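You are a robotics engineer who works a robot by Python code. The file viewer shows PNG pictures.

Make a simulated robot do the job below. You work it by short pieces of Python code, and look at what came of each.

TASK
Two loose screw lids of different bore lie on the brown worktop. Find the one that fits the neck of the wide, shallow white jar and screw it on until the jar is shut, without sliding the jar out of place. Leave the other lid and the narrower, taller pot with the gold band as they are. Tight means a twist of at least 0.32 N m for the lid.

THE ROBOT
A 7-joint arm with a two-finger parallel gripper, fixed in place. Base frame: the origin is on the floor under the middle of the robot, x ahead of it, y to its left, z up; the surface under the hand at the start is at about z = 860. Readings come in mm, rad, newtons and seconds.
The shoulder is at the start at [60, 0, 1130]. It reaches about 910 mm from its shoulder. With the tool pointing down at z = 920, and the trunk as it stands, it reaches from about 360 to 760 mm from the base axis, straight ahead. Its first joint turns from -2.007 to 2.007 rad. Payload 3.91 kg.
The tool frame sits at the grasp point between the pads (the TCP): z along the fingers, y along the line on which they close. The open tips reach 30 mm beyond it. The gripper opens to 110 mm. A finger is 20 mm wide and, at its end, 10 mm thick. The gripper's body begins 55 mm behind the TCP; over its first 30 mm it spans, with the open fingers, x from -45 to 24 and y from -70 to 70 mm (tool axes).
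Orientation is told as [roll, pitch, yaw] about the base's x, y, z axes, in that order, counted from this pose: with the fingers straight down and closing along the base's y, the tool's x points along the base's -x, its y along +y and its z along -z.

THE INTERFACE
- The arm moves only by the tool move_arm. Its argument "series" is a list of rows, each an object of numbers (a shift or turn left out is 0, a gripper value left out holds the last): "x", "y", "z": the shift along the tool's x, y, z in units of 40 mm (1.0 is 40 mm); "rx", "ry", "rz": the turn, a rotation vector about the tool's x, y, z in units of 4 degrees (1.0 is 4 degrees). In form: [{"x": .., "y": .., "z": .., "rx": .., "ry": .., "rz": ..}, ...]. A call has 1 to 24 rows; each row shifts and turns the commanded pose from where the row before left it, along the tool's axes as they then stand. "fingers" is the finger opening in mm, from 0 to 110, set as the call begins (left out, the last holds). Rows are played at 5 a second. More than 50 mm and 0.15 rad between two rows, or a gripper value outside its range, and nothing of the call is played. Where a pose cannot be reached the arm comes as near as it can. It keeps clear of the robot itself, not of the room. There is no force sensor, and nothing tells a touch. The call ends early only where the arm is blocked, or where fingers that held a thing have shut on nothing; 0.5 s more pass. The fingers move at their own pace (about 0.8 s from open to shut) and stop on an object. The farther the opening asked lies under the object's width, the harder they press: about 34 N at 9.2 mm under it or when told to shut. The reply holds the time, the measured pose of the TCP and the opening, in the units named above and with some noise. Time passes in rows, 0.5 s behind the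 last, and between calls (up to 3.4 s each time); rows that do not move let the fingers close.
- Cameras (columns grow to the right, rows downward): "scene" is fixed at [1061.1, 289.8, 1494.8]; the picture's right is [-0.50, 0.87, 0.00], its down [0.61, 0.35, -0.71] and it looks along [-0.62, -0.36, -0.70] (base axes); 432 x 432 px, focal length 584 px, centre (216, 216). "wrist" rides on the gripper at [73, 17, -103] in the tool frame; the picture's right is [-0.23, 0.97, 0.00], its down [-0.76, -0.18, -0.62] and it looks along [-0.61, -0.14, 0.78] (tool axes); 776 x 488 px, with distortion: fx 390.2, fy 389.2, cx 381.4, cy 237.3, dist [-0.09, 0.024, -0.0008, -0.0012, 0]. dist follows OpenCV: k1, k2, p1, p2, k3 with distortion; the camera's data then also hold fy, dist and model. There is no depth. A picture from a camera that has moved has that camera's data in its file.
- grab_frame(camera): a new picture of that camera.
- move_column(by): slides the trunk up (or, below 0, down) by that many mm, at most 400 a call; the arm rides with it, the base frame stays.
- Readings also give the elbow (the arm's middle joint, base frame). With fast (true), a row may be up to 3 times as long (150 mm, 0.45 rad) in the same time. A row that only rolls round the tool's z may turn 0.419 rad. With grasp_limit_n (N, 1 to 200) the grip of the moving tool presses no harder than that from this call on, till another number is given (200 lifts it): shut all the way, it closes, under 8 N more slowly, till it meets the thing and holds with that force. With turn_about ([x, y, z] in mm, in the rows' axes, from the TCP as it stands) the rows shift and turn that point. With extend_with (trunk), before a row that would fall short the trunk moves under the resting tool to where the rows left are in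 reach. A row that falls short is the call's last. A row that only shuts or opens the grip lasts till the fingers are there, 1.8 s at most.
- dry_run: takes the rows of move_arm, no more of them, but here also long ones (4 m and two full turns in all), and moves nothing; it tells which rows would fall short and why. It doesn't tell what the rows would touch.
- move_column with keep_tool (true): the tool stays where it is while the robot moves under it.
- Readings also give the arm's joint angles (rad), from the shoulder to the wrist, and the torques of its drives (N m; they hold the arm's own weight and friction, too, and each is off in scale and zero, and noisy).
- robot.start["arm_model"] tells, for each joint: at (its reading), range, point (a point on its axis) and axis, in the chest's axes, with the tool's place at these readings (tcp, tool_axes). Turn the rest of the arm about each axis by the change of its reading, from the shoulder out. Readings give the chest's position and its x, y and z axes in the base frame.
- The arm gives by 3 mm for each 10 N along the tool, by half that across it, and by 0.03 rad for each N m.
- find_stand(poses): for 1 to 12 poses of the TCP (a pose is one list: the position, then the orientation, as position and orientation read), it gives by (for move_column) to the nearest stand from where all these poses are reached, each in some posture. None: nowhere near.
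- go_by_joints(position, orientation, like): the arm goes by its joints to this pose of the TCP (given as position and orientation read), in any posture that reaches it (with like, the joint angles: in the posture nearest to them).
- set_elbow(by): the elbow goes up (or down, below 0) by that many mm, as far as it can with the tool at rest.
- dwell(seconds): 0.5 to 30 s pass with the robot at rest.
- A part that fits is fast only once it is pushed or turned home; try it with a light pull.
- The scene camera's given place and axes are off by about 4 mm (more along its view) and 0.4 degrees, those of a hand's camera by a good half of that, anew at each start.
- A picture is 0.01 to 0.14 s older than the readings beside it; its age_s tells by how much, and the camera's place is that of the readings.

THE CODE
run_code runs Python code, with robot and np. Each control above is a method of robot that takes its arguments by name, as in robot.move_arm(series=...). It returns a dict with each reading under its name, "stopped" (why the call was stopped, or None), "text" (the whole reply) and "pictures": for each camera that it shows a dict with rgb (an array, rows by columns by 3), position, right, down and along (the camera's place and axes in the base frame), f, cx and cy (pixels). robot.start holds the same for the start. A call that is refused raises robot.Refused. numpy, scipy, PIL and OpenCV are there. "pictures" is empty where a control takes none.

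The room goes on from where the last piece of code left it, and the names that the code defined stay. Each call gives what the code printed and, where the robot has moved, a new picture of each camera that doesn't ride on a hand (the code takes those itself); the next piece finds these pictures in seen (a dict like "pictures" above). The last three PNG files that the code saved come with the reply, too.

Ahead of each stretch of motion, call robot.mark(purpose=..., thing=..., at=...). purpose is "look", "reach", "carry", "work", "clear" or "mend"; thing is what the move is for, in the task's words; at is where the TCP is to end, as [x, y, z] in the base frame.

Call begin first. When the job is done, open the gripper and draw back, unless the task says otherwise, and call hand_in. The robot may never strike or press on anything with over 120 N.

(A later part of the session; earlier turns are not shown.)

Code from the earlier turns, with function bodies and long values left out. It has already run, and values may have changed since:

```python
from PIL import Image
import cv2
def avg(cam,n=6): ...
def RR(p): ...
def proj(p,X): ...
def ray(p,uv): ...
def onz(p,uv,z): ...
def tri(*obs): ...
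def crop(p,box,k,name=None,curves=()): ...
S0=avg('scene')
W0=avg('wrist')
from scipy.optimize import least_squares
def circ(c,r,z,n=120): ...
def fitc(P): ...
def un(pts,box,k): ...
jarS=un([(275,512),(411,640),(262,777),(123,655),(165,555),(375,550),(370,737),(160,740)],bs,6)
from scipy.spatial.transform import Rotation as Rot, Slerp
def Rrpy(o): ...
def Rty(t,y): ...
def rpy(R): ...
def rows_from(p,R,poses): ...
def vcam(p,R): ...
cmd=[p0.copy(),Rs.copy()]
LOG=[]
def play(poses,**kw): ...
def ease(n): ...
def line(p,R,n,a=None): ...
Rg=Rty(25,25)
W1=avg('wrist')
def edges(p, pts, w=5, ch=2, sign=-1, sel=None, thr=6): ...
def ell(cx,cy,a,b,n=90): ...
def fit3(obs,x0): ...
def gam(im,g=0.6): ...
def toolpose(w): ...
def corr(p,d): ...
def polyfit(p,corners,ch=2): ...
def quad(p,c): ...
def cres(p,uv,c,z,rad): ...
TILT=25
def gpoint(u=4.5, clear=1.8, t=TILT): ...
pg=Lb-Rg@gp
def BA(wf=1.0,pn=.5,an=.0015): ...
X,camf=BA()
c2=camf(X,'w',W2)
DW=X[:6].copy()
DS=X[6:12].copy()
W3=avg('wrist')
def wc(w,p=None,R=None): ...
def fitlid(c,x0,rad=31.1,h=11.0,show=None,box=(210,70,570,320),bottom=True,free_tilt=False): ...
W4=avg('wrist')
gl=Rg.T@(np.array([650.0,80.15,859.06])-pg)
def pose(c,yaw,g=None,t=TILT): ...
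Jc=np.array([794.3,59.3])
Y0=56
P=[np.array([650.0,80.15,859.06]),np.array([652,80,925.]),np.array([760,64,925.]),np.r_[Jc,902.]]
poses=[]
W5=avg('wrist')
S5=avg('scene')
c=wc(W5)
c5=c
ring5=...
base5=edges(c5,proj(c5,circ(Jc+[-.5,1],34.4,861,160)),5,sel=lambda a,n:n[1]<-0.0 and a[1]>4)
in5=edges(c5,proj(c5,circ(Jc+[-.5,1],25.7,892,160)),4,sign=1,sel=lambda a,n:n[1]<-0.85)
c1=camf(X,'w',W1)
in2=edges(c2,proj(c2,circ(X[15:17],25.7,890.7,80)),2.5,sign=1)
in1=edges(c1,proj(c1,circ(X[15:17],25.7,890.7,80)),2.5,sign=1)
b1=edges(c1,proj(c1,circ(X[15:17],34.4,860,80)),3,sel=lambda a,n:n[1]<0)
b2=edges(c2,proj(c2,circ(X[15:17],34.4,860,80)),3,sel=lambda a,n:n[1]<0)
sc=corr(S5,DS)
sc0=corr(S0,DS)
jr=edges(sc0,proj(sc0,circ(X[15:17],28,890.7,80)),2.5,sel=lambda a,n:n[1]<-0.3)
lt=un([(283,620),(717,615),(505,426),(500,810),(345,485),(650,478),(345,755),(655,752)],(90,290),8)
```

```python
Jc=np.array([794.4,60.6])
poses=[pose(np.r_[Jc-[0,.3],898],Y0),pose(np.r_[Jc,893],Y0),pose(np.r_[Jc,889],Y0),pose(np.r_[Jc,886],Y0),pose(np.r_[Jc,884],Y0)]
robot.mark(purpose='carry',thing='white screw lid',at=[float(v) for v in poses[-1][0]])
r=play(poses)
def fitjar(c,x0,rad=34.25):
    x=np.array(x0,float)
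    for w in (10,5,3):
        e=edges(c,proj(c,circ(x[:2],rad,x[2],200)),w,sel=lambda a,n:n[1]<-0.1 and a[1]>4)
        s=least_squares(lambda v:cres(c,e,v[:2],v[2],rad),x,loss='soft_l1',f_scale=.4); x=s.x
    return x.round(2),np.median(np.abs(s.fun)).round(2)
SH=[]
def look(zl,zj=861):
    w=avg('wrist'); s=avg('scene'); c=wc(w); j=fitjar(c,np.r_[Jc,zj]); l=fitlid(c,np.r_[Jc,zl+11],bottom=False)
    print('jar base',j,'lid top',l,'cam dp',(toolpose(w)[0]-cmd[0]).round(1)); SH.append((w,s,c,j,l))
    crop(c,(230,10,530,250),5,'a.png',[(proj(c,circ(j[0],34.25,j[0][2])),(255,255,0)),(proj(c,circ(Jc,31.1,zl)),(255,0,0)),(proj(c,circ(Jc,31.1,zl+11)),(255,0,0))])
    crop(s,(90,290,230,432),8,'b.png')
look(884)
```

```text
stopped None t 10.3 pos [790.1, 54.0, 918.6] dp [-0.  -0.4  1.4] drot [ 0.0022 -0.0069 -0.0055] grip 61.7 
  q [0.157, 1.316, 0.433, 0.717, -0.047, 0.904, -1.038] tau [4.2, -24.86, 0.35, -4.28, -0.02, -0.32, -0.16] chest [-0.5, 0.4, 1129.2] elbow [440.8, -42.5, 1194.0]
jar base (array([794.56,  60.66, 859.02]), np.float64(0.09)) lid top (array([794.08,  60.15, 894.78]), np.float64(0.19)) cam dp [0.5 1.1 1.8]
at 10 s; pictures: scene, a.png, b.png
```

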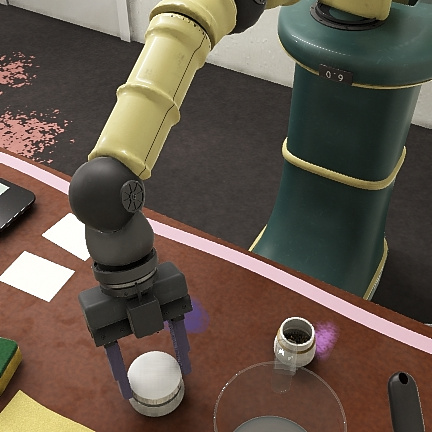

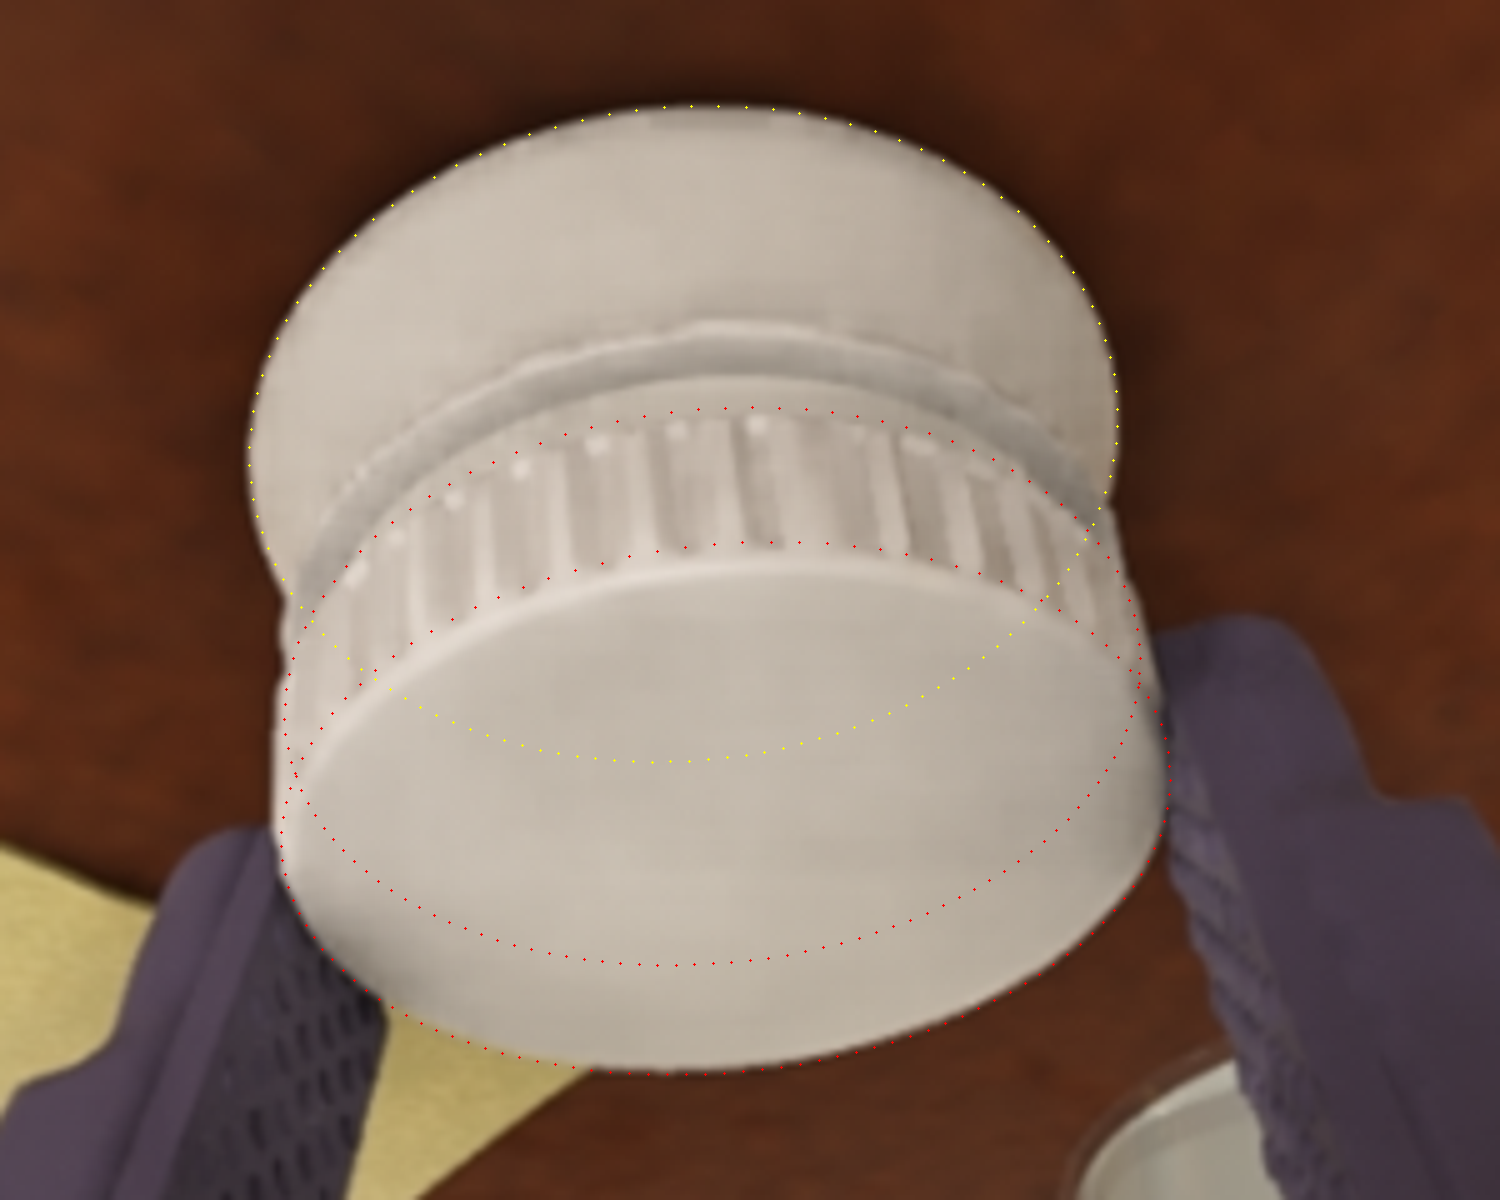

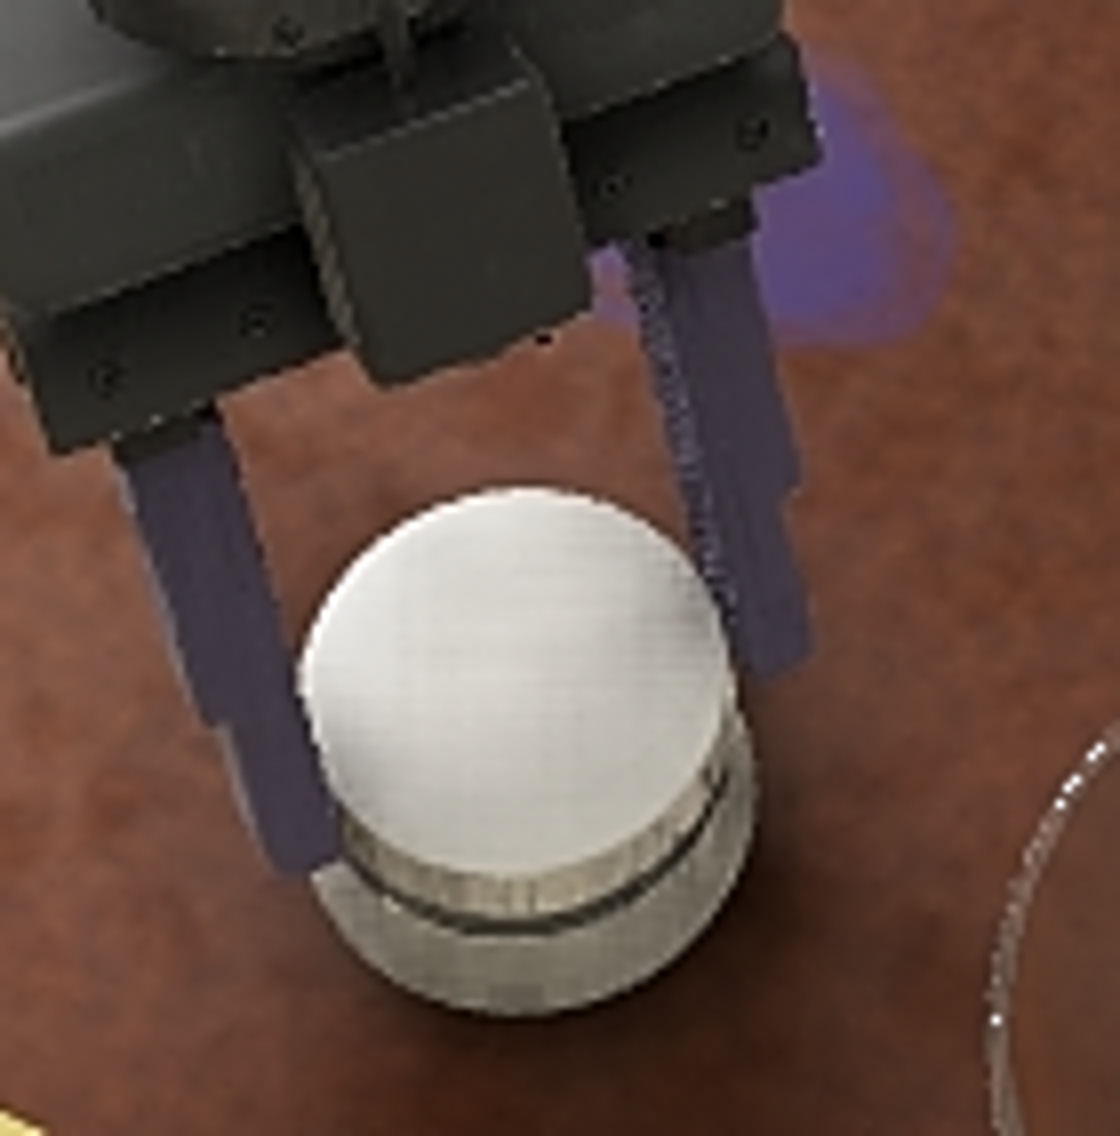

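```python
def prof(total,step=8.0):
    n=max(2,int(np.ceil(abs(total)/step+1.0))); w=np.ones(n); w[0]=w[-1]=.5
    return np.cumsum(w)/w.sum()
def fwd(y): return np.array([np.cos(np.radians(y)),np.sin(np.radians(y))])
Y1=-22
poses=[pose(np.r_[Jc+fwd(Y0+(Y1-Y0)*s)*.2*s,884-1.0*min(1,4*s)-.8*s],Y0+(Y1-Y0)*s) for s in prof(Y1-Y0)]
print(robot.dry_run(series=rows_from(cmd[0],cmd[1],poses))['text'])
robot.mark(purpose='work',thing='white screw lid on the white jar',at=[float(v) for v in poses[-1][0]])
r=play(poses)
look(882.2,859)
```

```text
every row is in reach
stopped None t 12.8 pos [790.3, 65.7, 918.0] dp [2.6 2.3 2.6] drot [-0.0024 -0.0084  0.0064] grip 61.7 
  q [-0.295, 1.206, -0.358, 0.967, 0.148, 0.616, 0.501] tau [5.08, -23.92, -3.46, -2.66, 0.07, 0.54, -0.11] chest [-0.5, 0.6, 1129.3] elbow [420.2, 98.9, 1239.1]
jar base (array([794.4 ,  60.55, 857.54]), np.float64(0.1)) lid top (array([794.69,  60.23, 892.43]), np.float64(0.2)) cam dp [1.4 2.2 4.1]
at 13 s; pictures: scene, a.png, b.png
```

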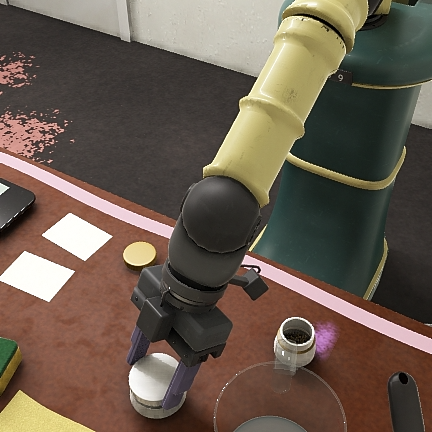

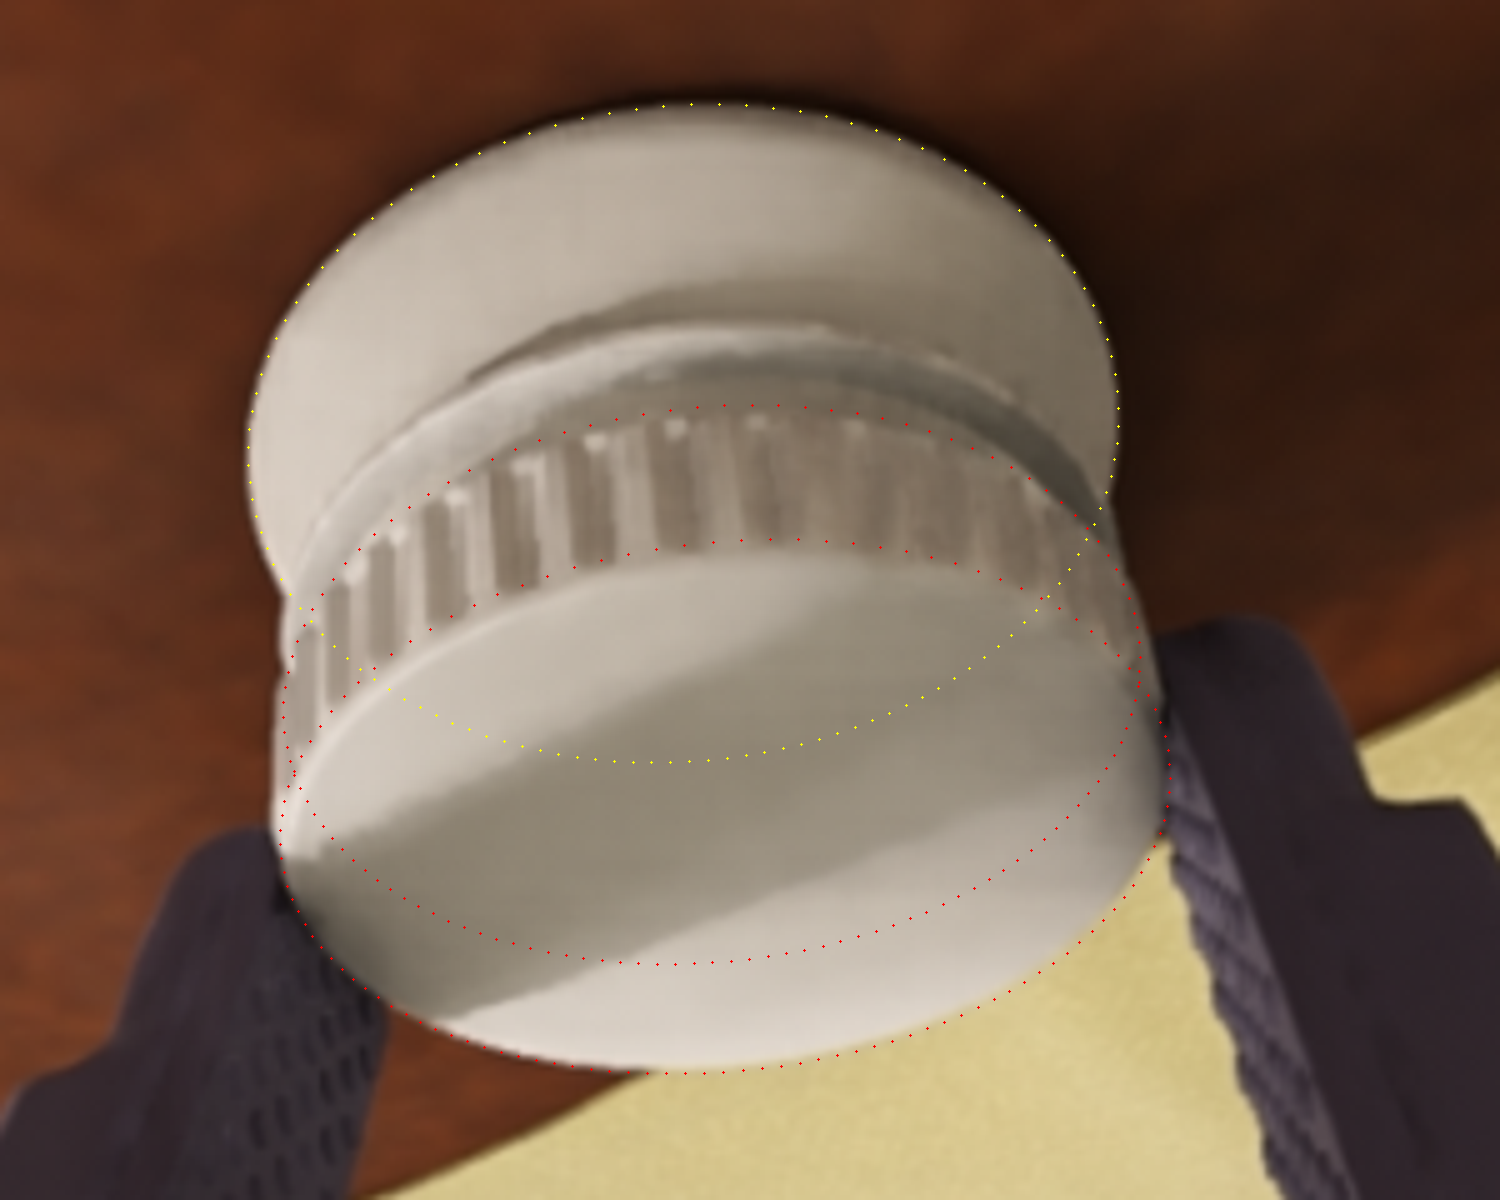

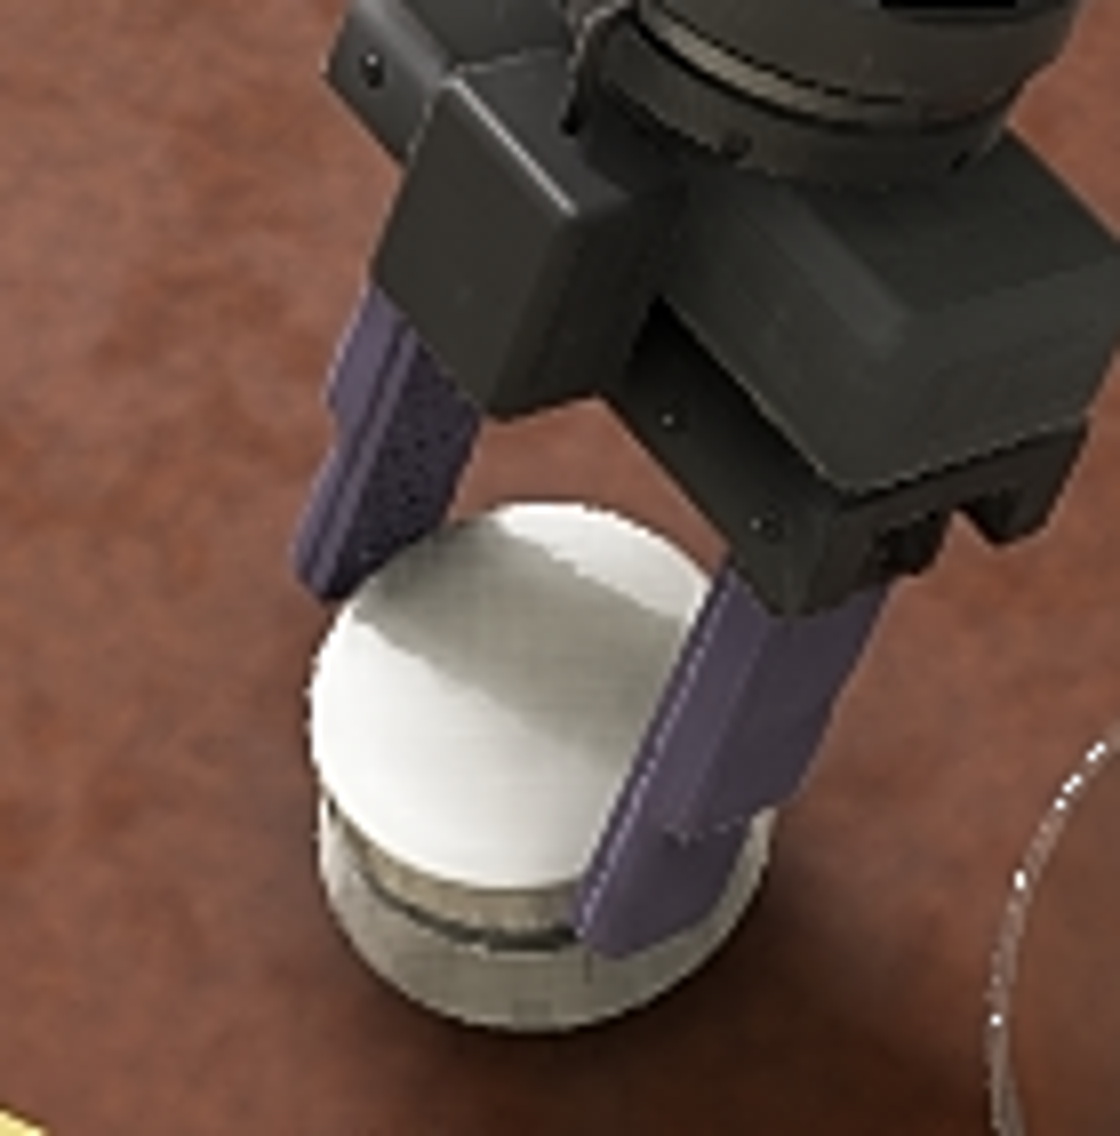

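```python
from scipy.ndimage import gaussian_filter
def avgf(cam,n=24):
    return np.mean([robot.grab_frame(camera=cam)['pictures'][cam]['rgb'].astype(float) for _ in range(n)],0)
def enh(im,box=(270,20,470,230),k=4,gain=14,s=4):
    g=im.astype(float).mean(2); h=gaussian_filter(g,.6)-gaussian_filter(g,s)
    h=np.clip(128+gain*h,0,255).astype(np.uint8)[box[1]:box[3],box[0]:box[2]]
    return cv2.resize(h,None,fx=k,fy=k,interpolation=cv2.INTER_CUBIC)
a=robot.grab_frame(camera='wrist')['pictures']['wrist']['rgb'].astype(float); b=robot.grab_frame(camera='wrist')['pictures']['wrist']['rgb'].astype(float); print('noise',(a-b).std())
F1=avgf('wrist')
Image.fromarray(np.hstack([enh(SH[0][0]['rgb']),enh(F1)])).save('a.png')
Image.fromarray(np.hstack([enh(x['rgb'],(120,345,195,425),7,5,3) for x in (S0,SH[0][1],SH[1][1])])).save('b.png')
def scjar(s):
    c=corr(s,DS); x=np.array([795,60.])
    for w in (6,3):
        e=edges(c,proj(c,circ(x,34.4,860,120)),w,sel=lambda a,n:n[1]>0.3)
        x=least_squares(lambda v:cres(c,e,v,860,34.4),x,loss='soft_l1',f_scale=.3).x
    return x.round(2)
for s in (S0,S5,SH[0][1],SH[1][1]): print(scjar(s))
```

```text
noise 1.1325541511710402
[794.11  59.05]
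[794.1   59.05]
[794.36  59.11]
[795.18  62.49]
at 13 s; pictures: a.png, b.png
```

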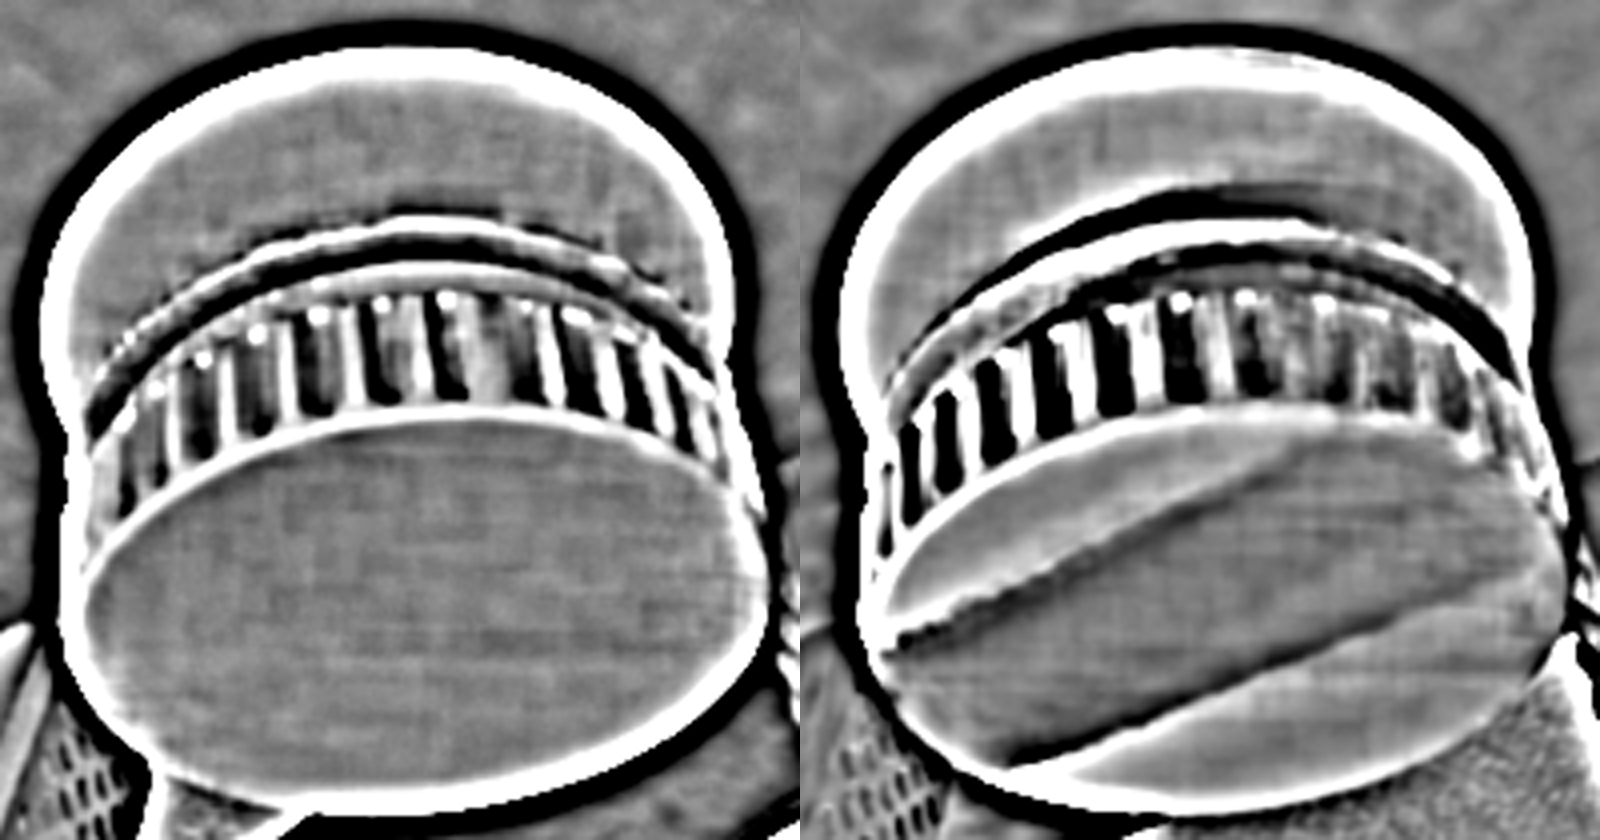

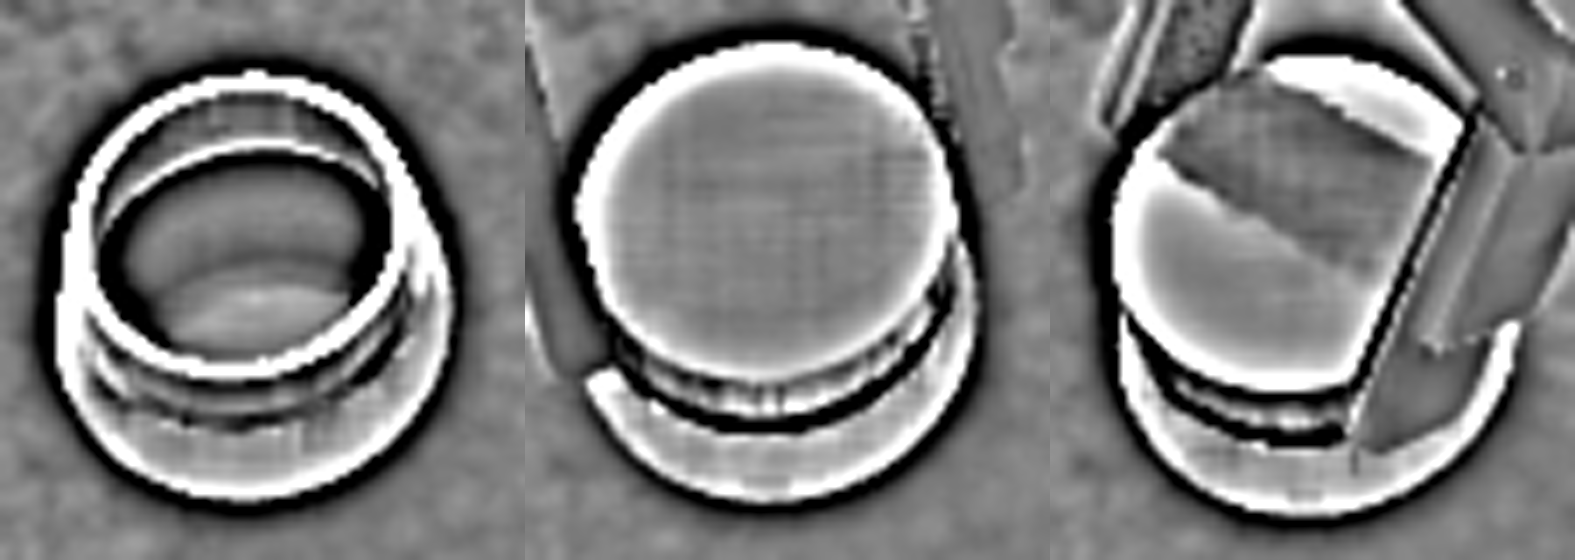

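```python
def swing_back(c_from,y_from,g_from,c_to,y_to,g_to,lift):
    a=np.array(c_from,float); up=a+[0,0,lift]
    poses=[pose(a+[0,0,lift*.6],y_from,g_from),pose(up,y_from,g_from)]
    for s in prof(y_to-y_from,8.4):
        poses.append(pose(up+(np.array(c_to)-up)*s,y_from+(y_to-y_from)*s,g_from+(g_to-g_from)*s))
    assert 'every row' in robot.dry_run(series=rows_from(cmd[0],cmd[1],poses))['text']
    robot.mark(purpose='reach',thing='white screw lid, new grip for the next turn',at=[float(v) for v in poses[-1][0]])
    return play(poses,fingers=75)
g2=gpoint(6.0,0.0)
cur=cmd[0]+cmd[1]@gl
Jc=np.array([795.3,63.6]); Y0=57
r=swing_back(cur,Y1,gl,np.r_[Jc,885.6],Y0,g2,3.4)
look(885.6,861)
print(scjar(SH[-1][1]))
```

```text
stopped None t 16.0 pos [791.8, 51.7, 917.5] dp [ 1.7 -3.8  0.5] drot [ 0.0019  0.0053 -0.0073] grip 75.7 
  q [0.157, 1.337, 0.445, 0.67, -0.061, 0.946, -1.051] tau [3.43, -28.8, 0.97, -5.07, 0.42, -0.31, -0.11] chest [-0.5, 0.4, 1129.3] elbow [440.3, -45.8, 1186.7]
jar base (array([795.21,  68.6 , 858.71]), np.float64(0.09)) lid top (array([795.33,  68.8 , 895.15]), np.float64(0.12)) cam dp [ 2.  -2.8  1.5]
[795.13  62.68]
at 16 s; pictures: scene, a.png, b.png
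```

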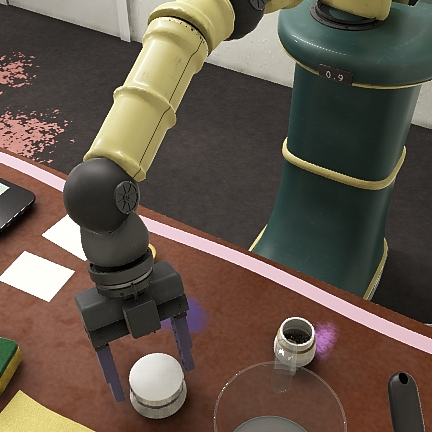

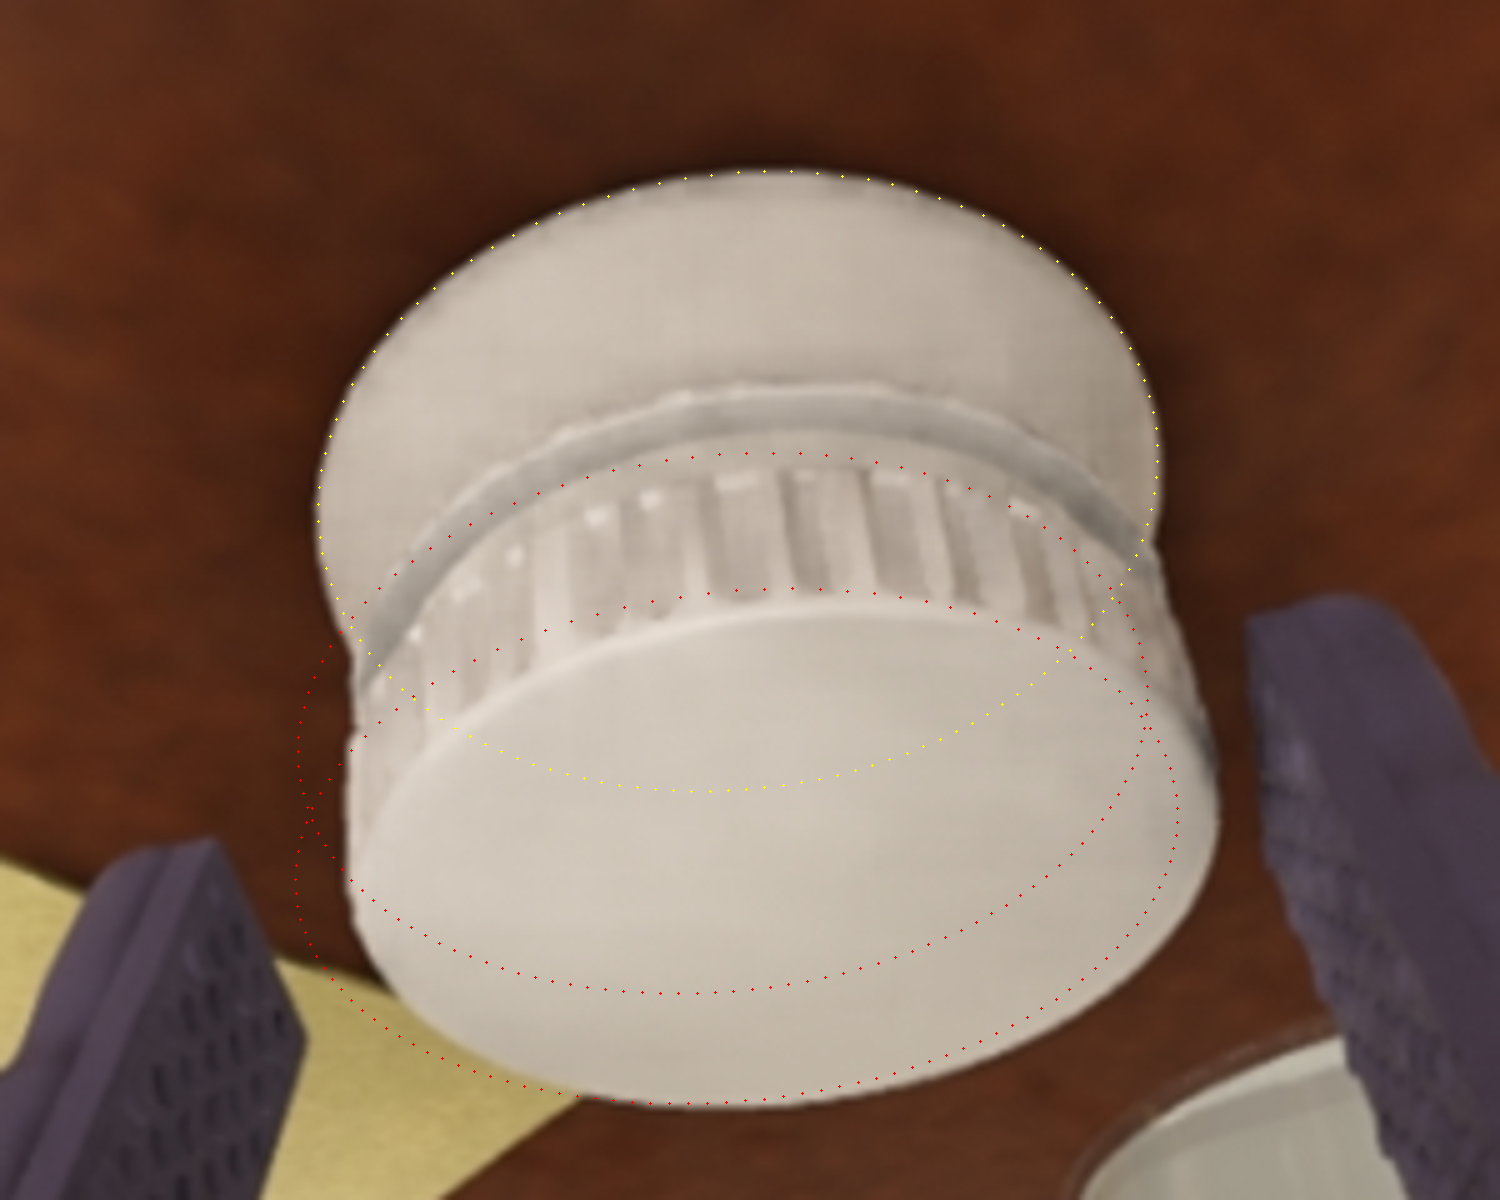

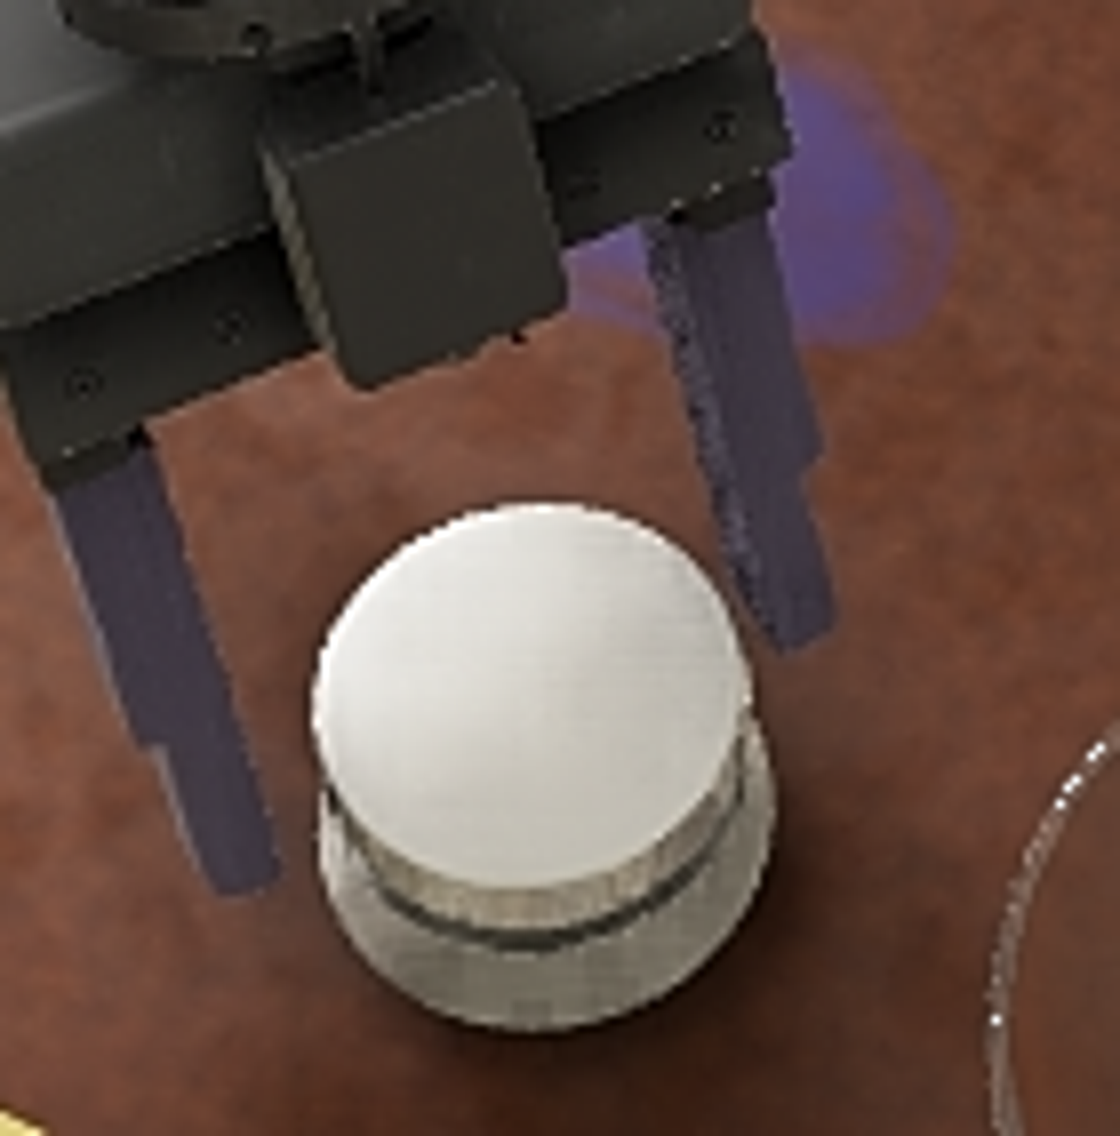

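```python
def rest(t=.5):
    r=robot.dwell(seconds=t); LOG.append((cmd[0].copy(),cmd[1].copy(),r))
    e=Rot.from_matrix(Rrpy(r['orientation'])@cmd[1].T).as_rotvec()
    print('t',r['clock'],'dp',(np.array(r['position'])-cmd[0]).round(1),'drot',e.round(4),'grip',r['grip_width'],'q',r['joint angles'],'tau',r['joint torques']); return r
r=rest(.6)
look(885.6,860)
```

```text
t 16.6 dp [ 2.   0.1 -0.2] drot [ 0.0014  0.0045 -0.0027] grip 75.7 q [0.15, 1.342, 0.445, 0.661, -0.061, 0.951, -1.049] tau [3.85, -29.59, 1.2, -5.05, 0.4, -0.31, -0.13]
jar base (array([794.86,  64.31, 859.25]), np.float64(0.1)) lid top (array([794.99,  64.49, 895.71]), np.float64(0.11)) cam dp [1.4 2.1 1. ]
at 17 s; pictures: scene, a.png, b.png
```

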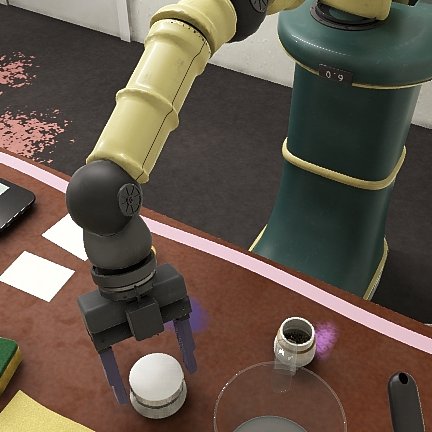

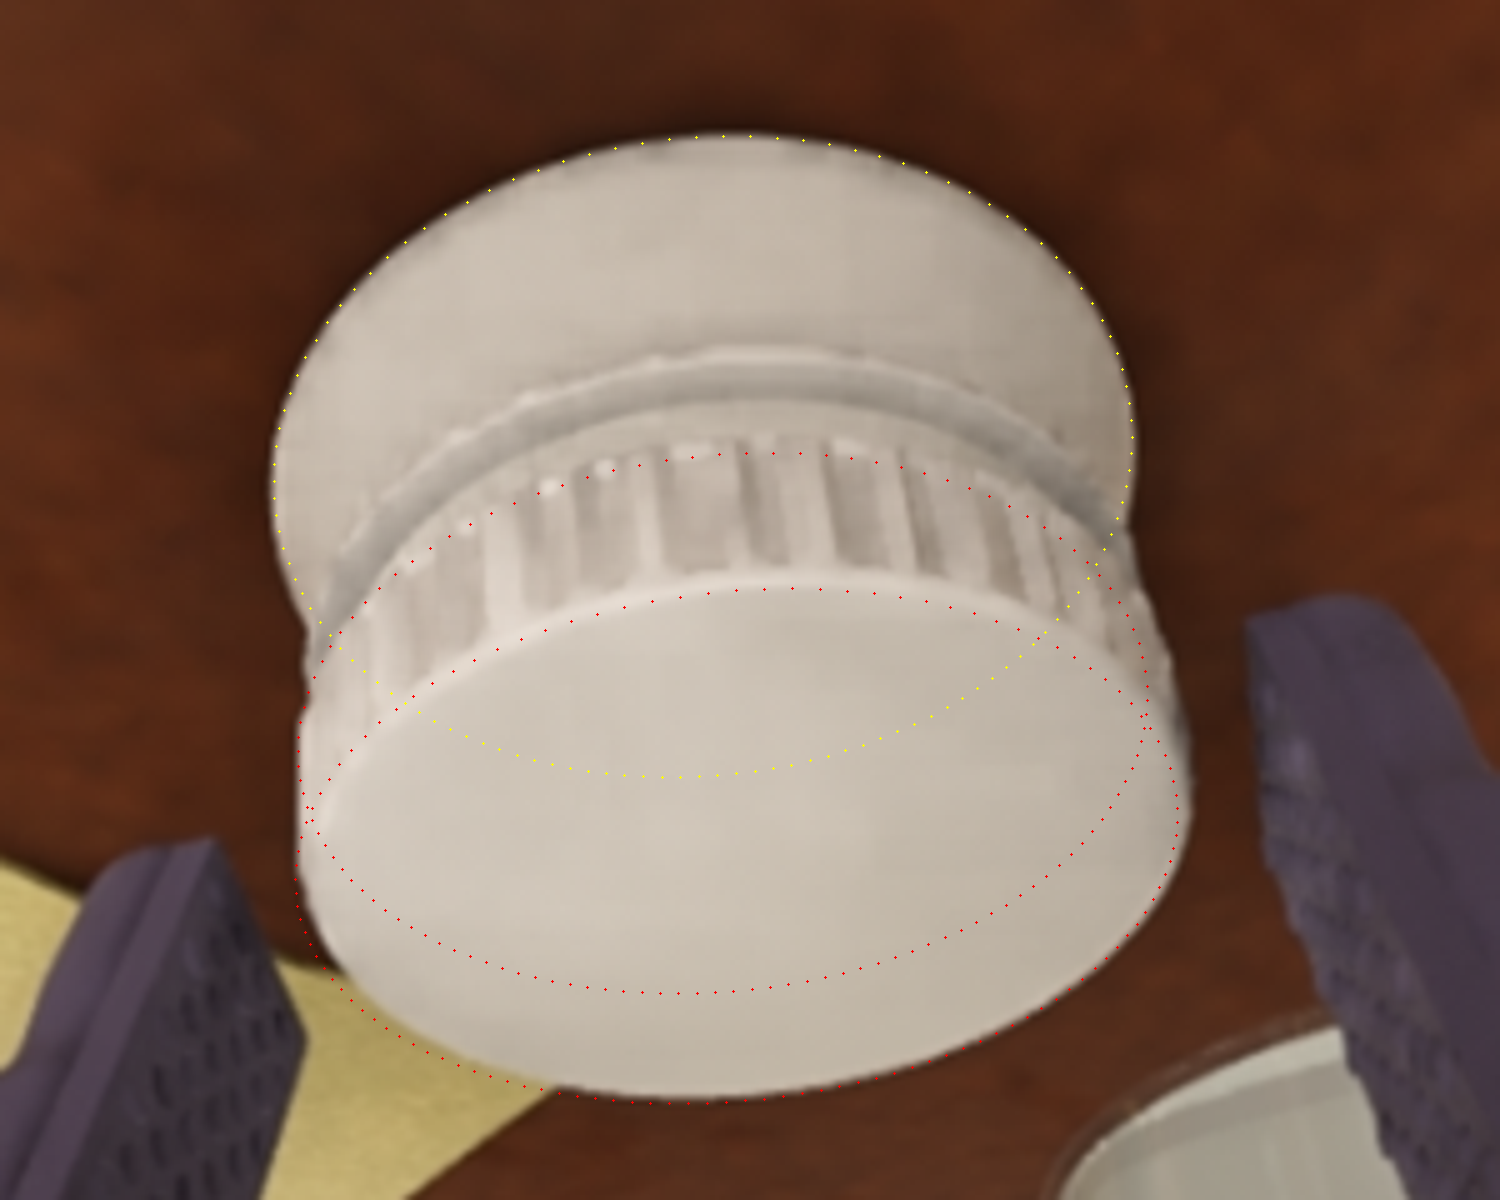

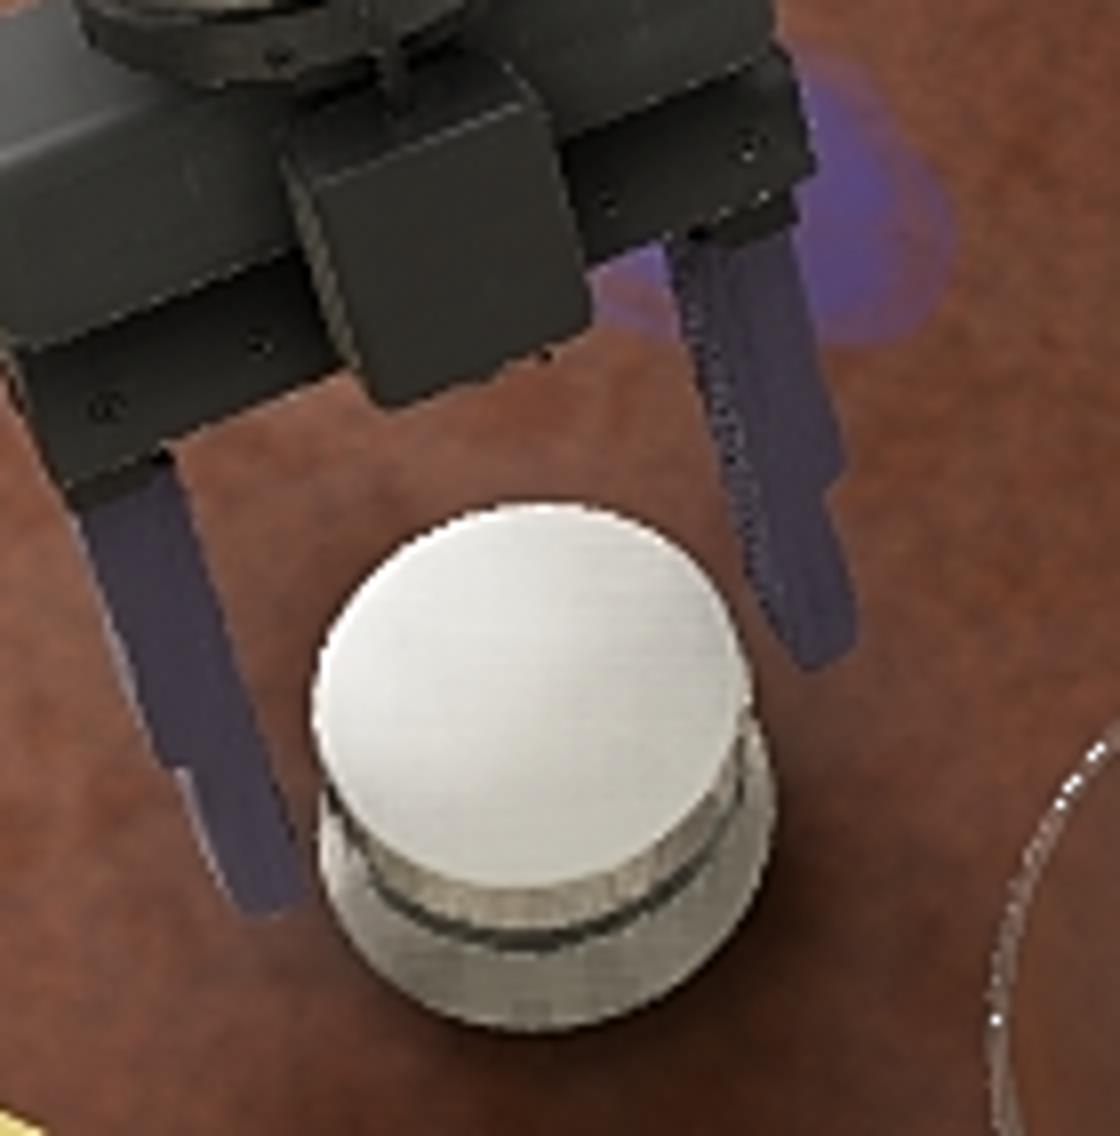

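```python
def smooth(n):
    s=np.arange(1,n+1)/n; return 0.5*(s-np.sin(2*np.pi*s)/(2*np.pi))+0.5*s*s*(3-2*s)
def stroke(zl,press,y0,y1,n=19,npress=3,sink=.8,g=None,k=.1):
    g=g2 if g is None else g
    poses=[pose(np.r_[Jc+fwd(y0)*k*press*s,zl-press*s],y0,g) for s in ease(npress)]
    for s in smooth(n):
        y=y0+(y1-y0)*s; poses.append(pose(np.r_[Jc+fwd(y)*k*press,zl-press-sink*s],y,g))
    assert 'every row' in robot.dry_run(series=rows_from(cmd[0],cmd[1],poses))['text']
    robot.mark(purpose='work',thing='white screw lid on the white jar',at=[float(v) for v in poses[-1][0]])
    return play(poses)
def grip():
    robot.mark(purpose='reach',thing='white screw lid',at=[float(v) for v in cmd[0]])
    return play([(cmd[0],cmd[1])],fingers=0)
Jc=np.array([795.0,64.0]); Y1=-35
r=grip()
r=stroke(885.6,5.5,Y0,Y1)
look(879.3,854)
print(scjar(SH[-1][1]))
```

```text
stopped None t 18.3 pos [792.1, 50.6, 917.8] dp [ 2.  -4.9  0.8] drot [ 0.0017  0.0032 -0.0061] grip 61.6 
  q [0.159, 1.33, 0.445, 0.689, -0.061, 0.934, -1.051] tau [3.74, -28.58, 1.14, -4.96, 0.3, -0.22, -0.14] chest [0.8, 0.3, 1129.8] elbow [445.2, -46.2, 1189.4]
stopped None t 23.1 pos [788.4, 68.6, 915.1] dp [ 0.8 -0.6  4.4] drot [-0.0006  0.0008  0.0034] grip 61.6 
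  q [-0.346, 1.271, -0.471, 0.853, 0.175, 0.759, 0.763] tau [3.0, -21.02, -2.26, -2.39, 0.45, -0.05, -0.09] chest [-1.4, 0.8, 1128.3] elbow [425.0, 113.7, 1212.8]
jar base (array([795.22,  63.47, 853.62]), np.float64(0.1)) lid top (array([796.21,  62.31, 888.32]), np.float64(0.1)) cam dp [ 0.8 -1.3  6.5]
[794.21  64.69]
at 23 s; pictures: scene, a.png, b.png
```

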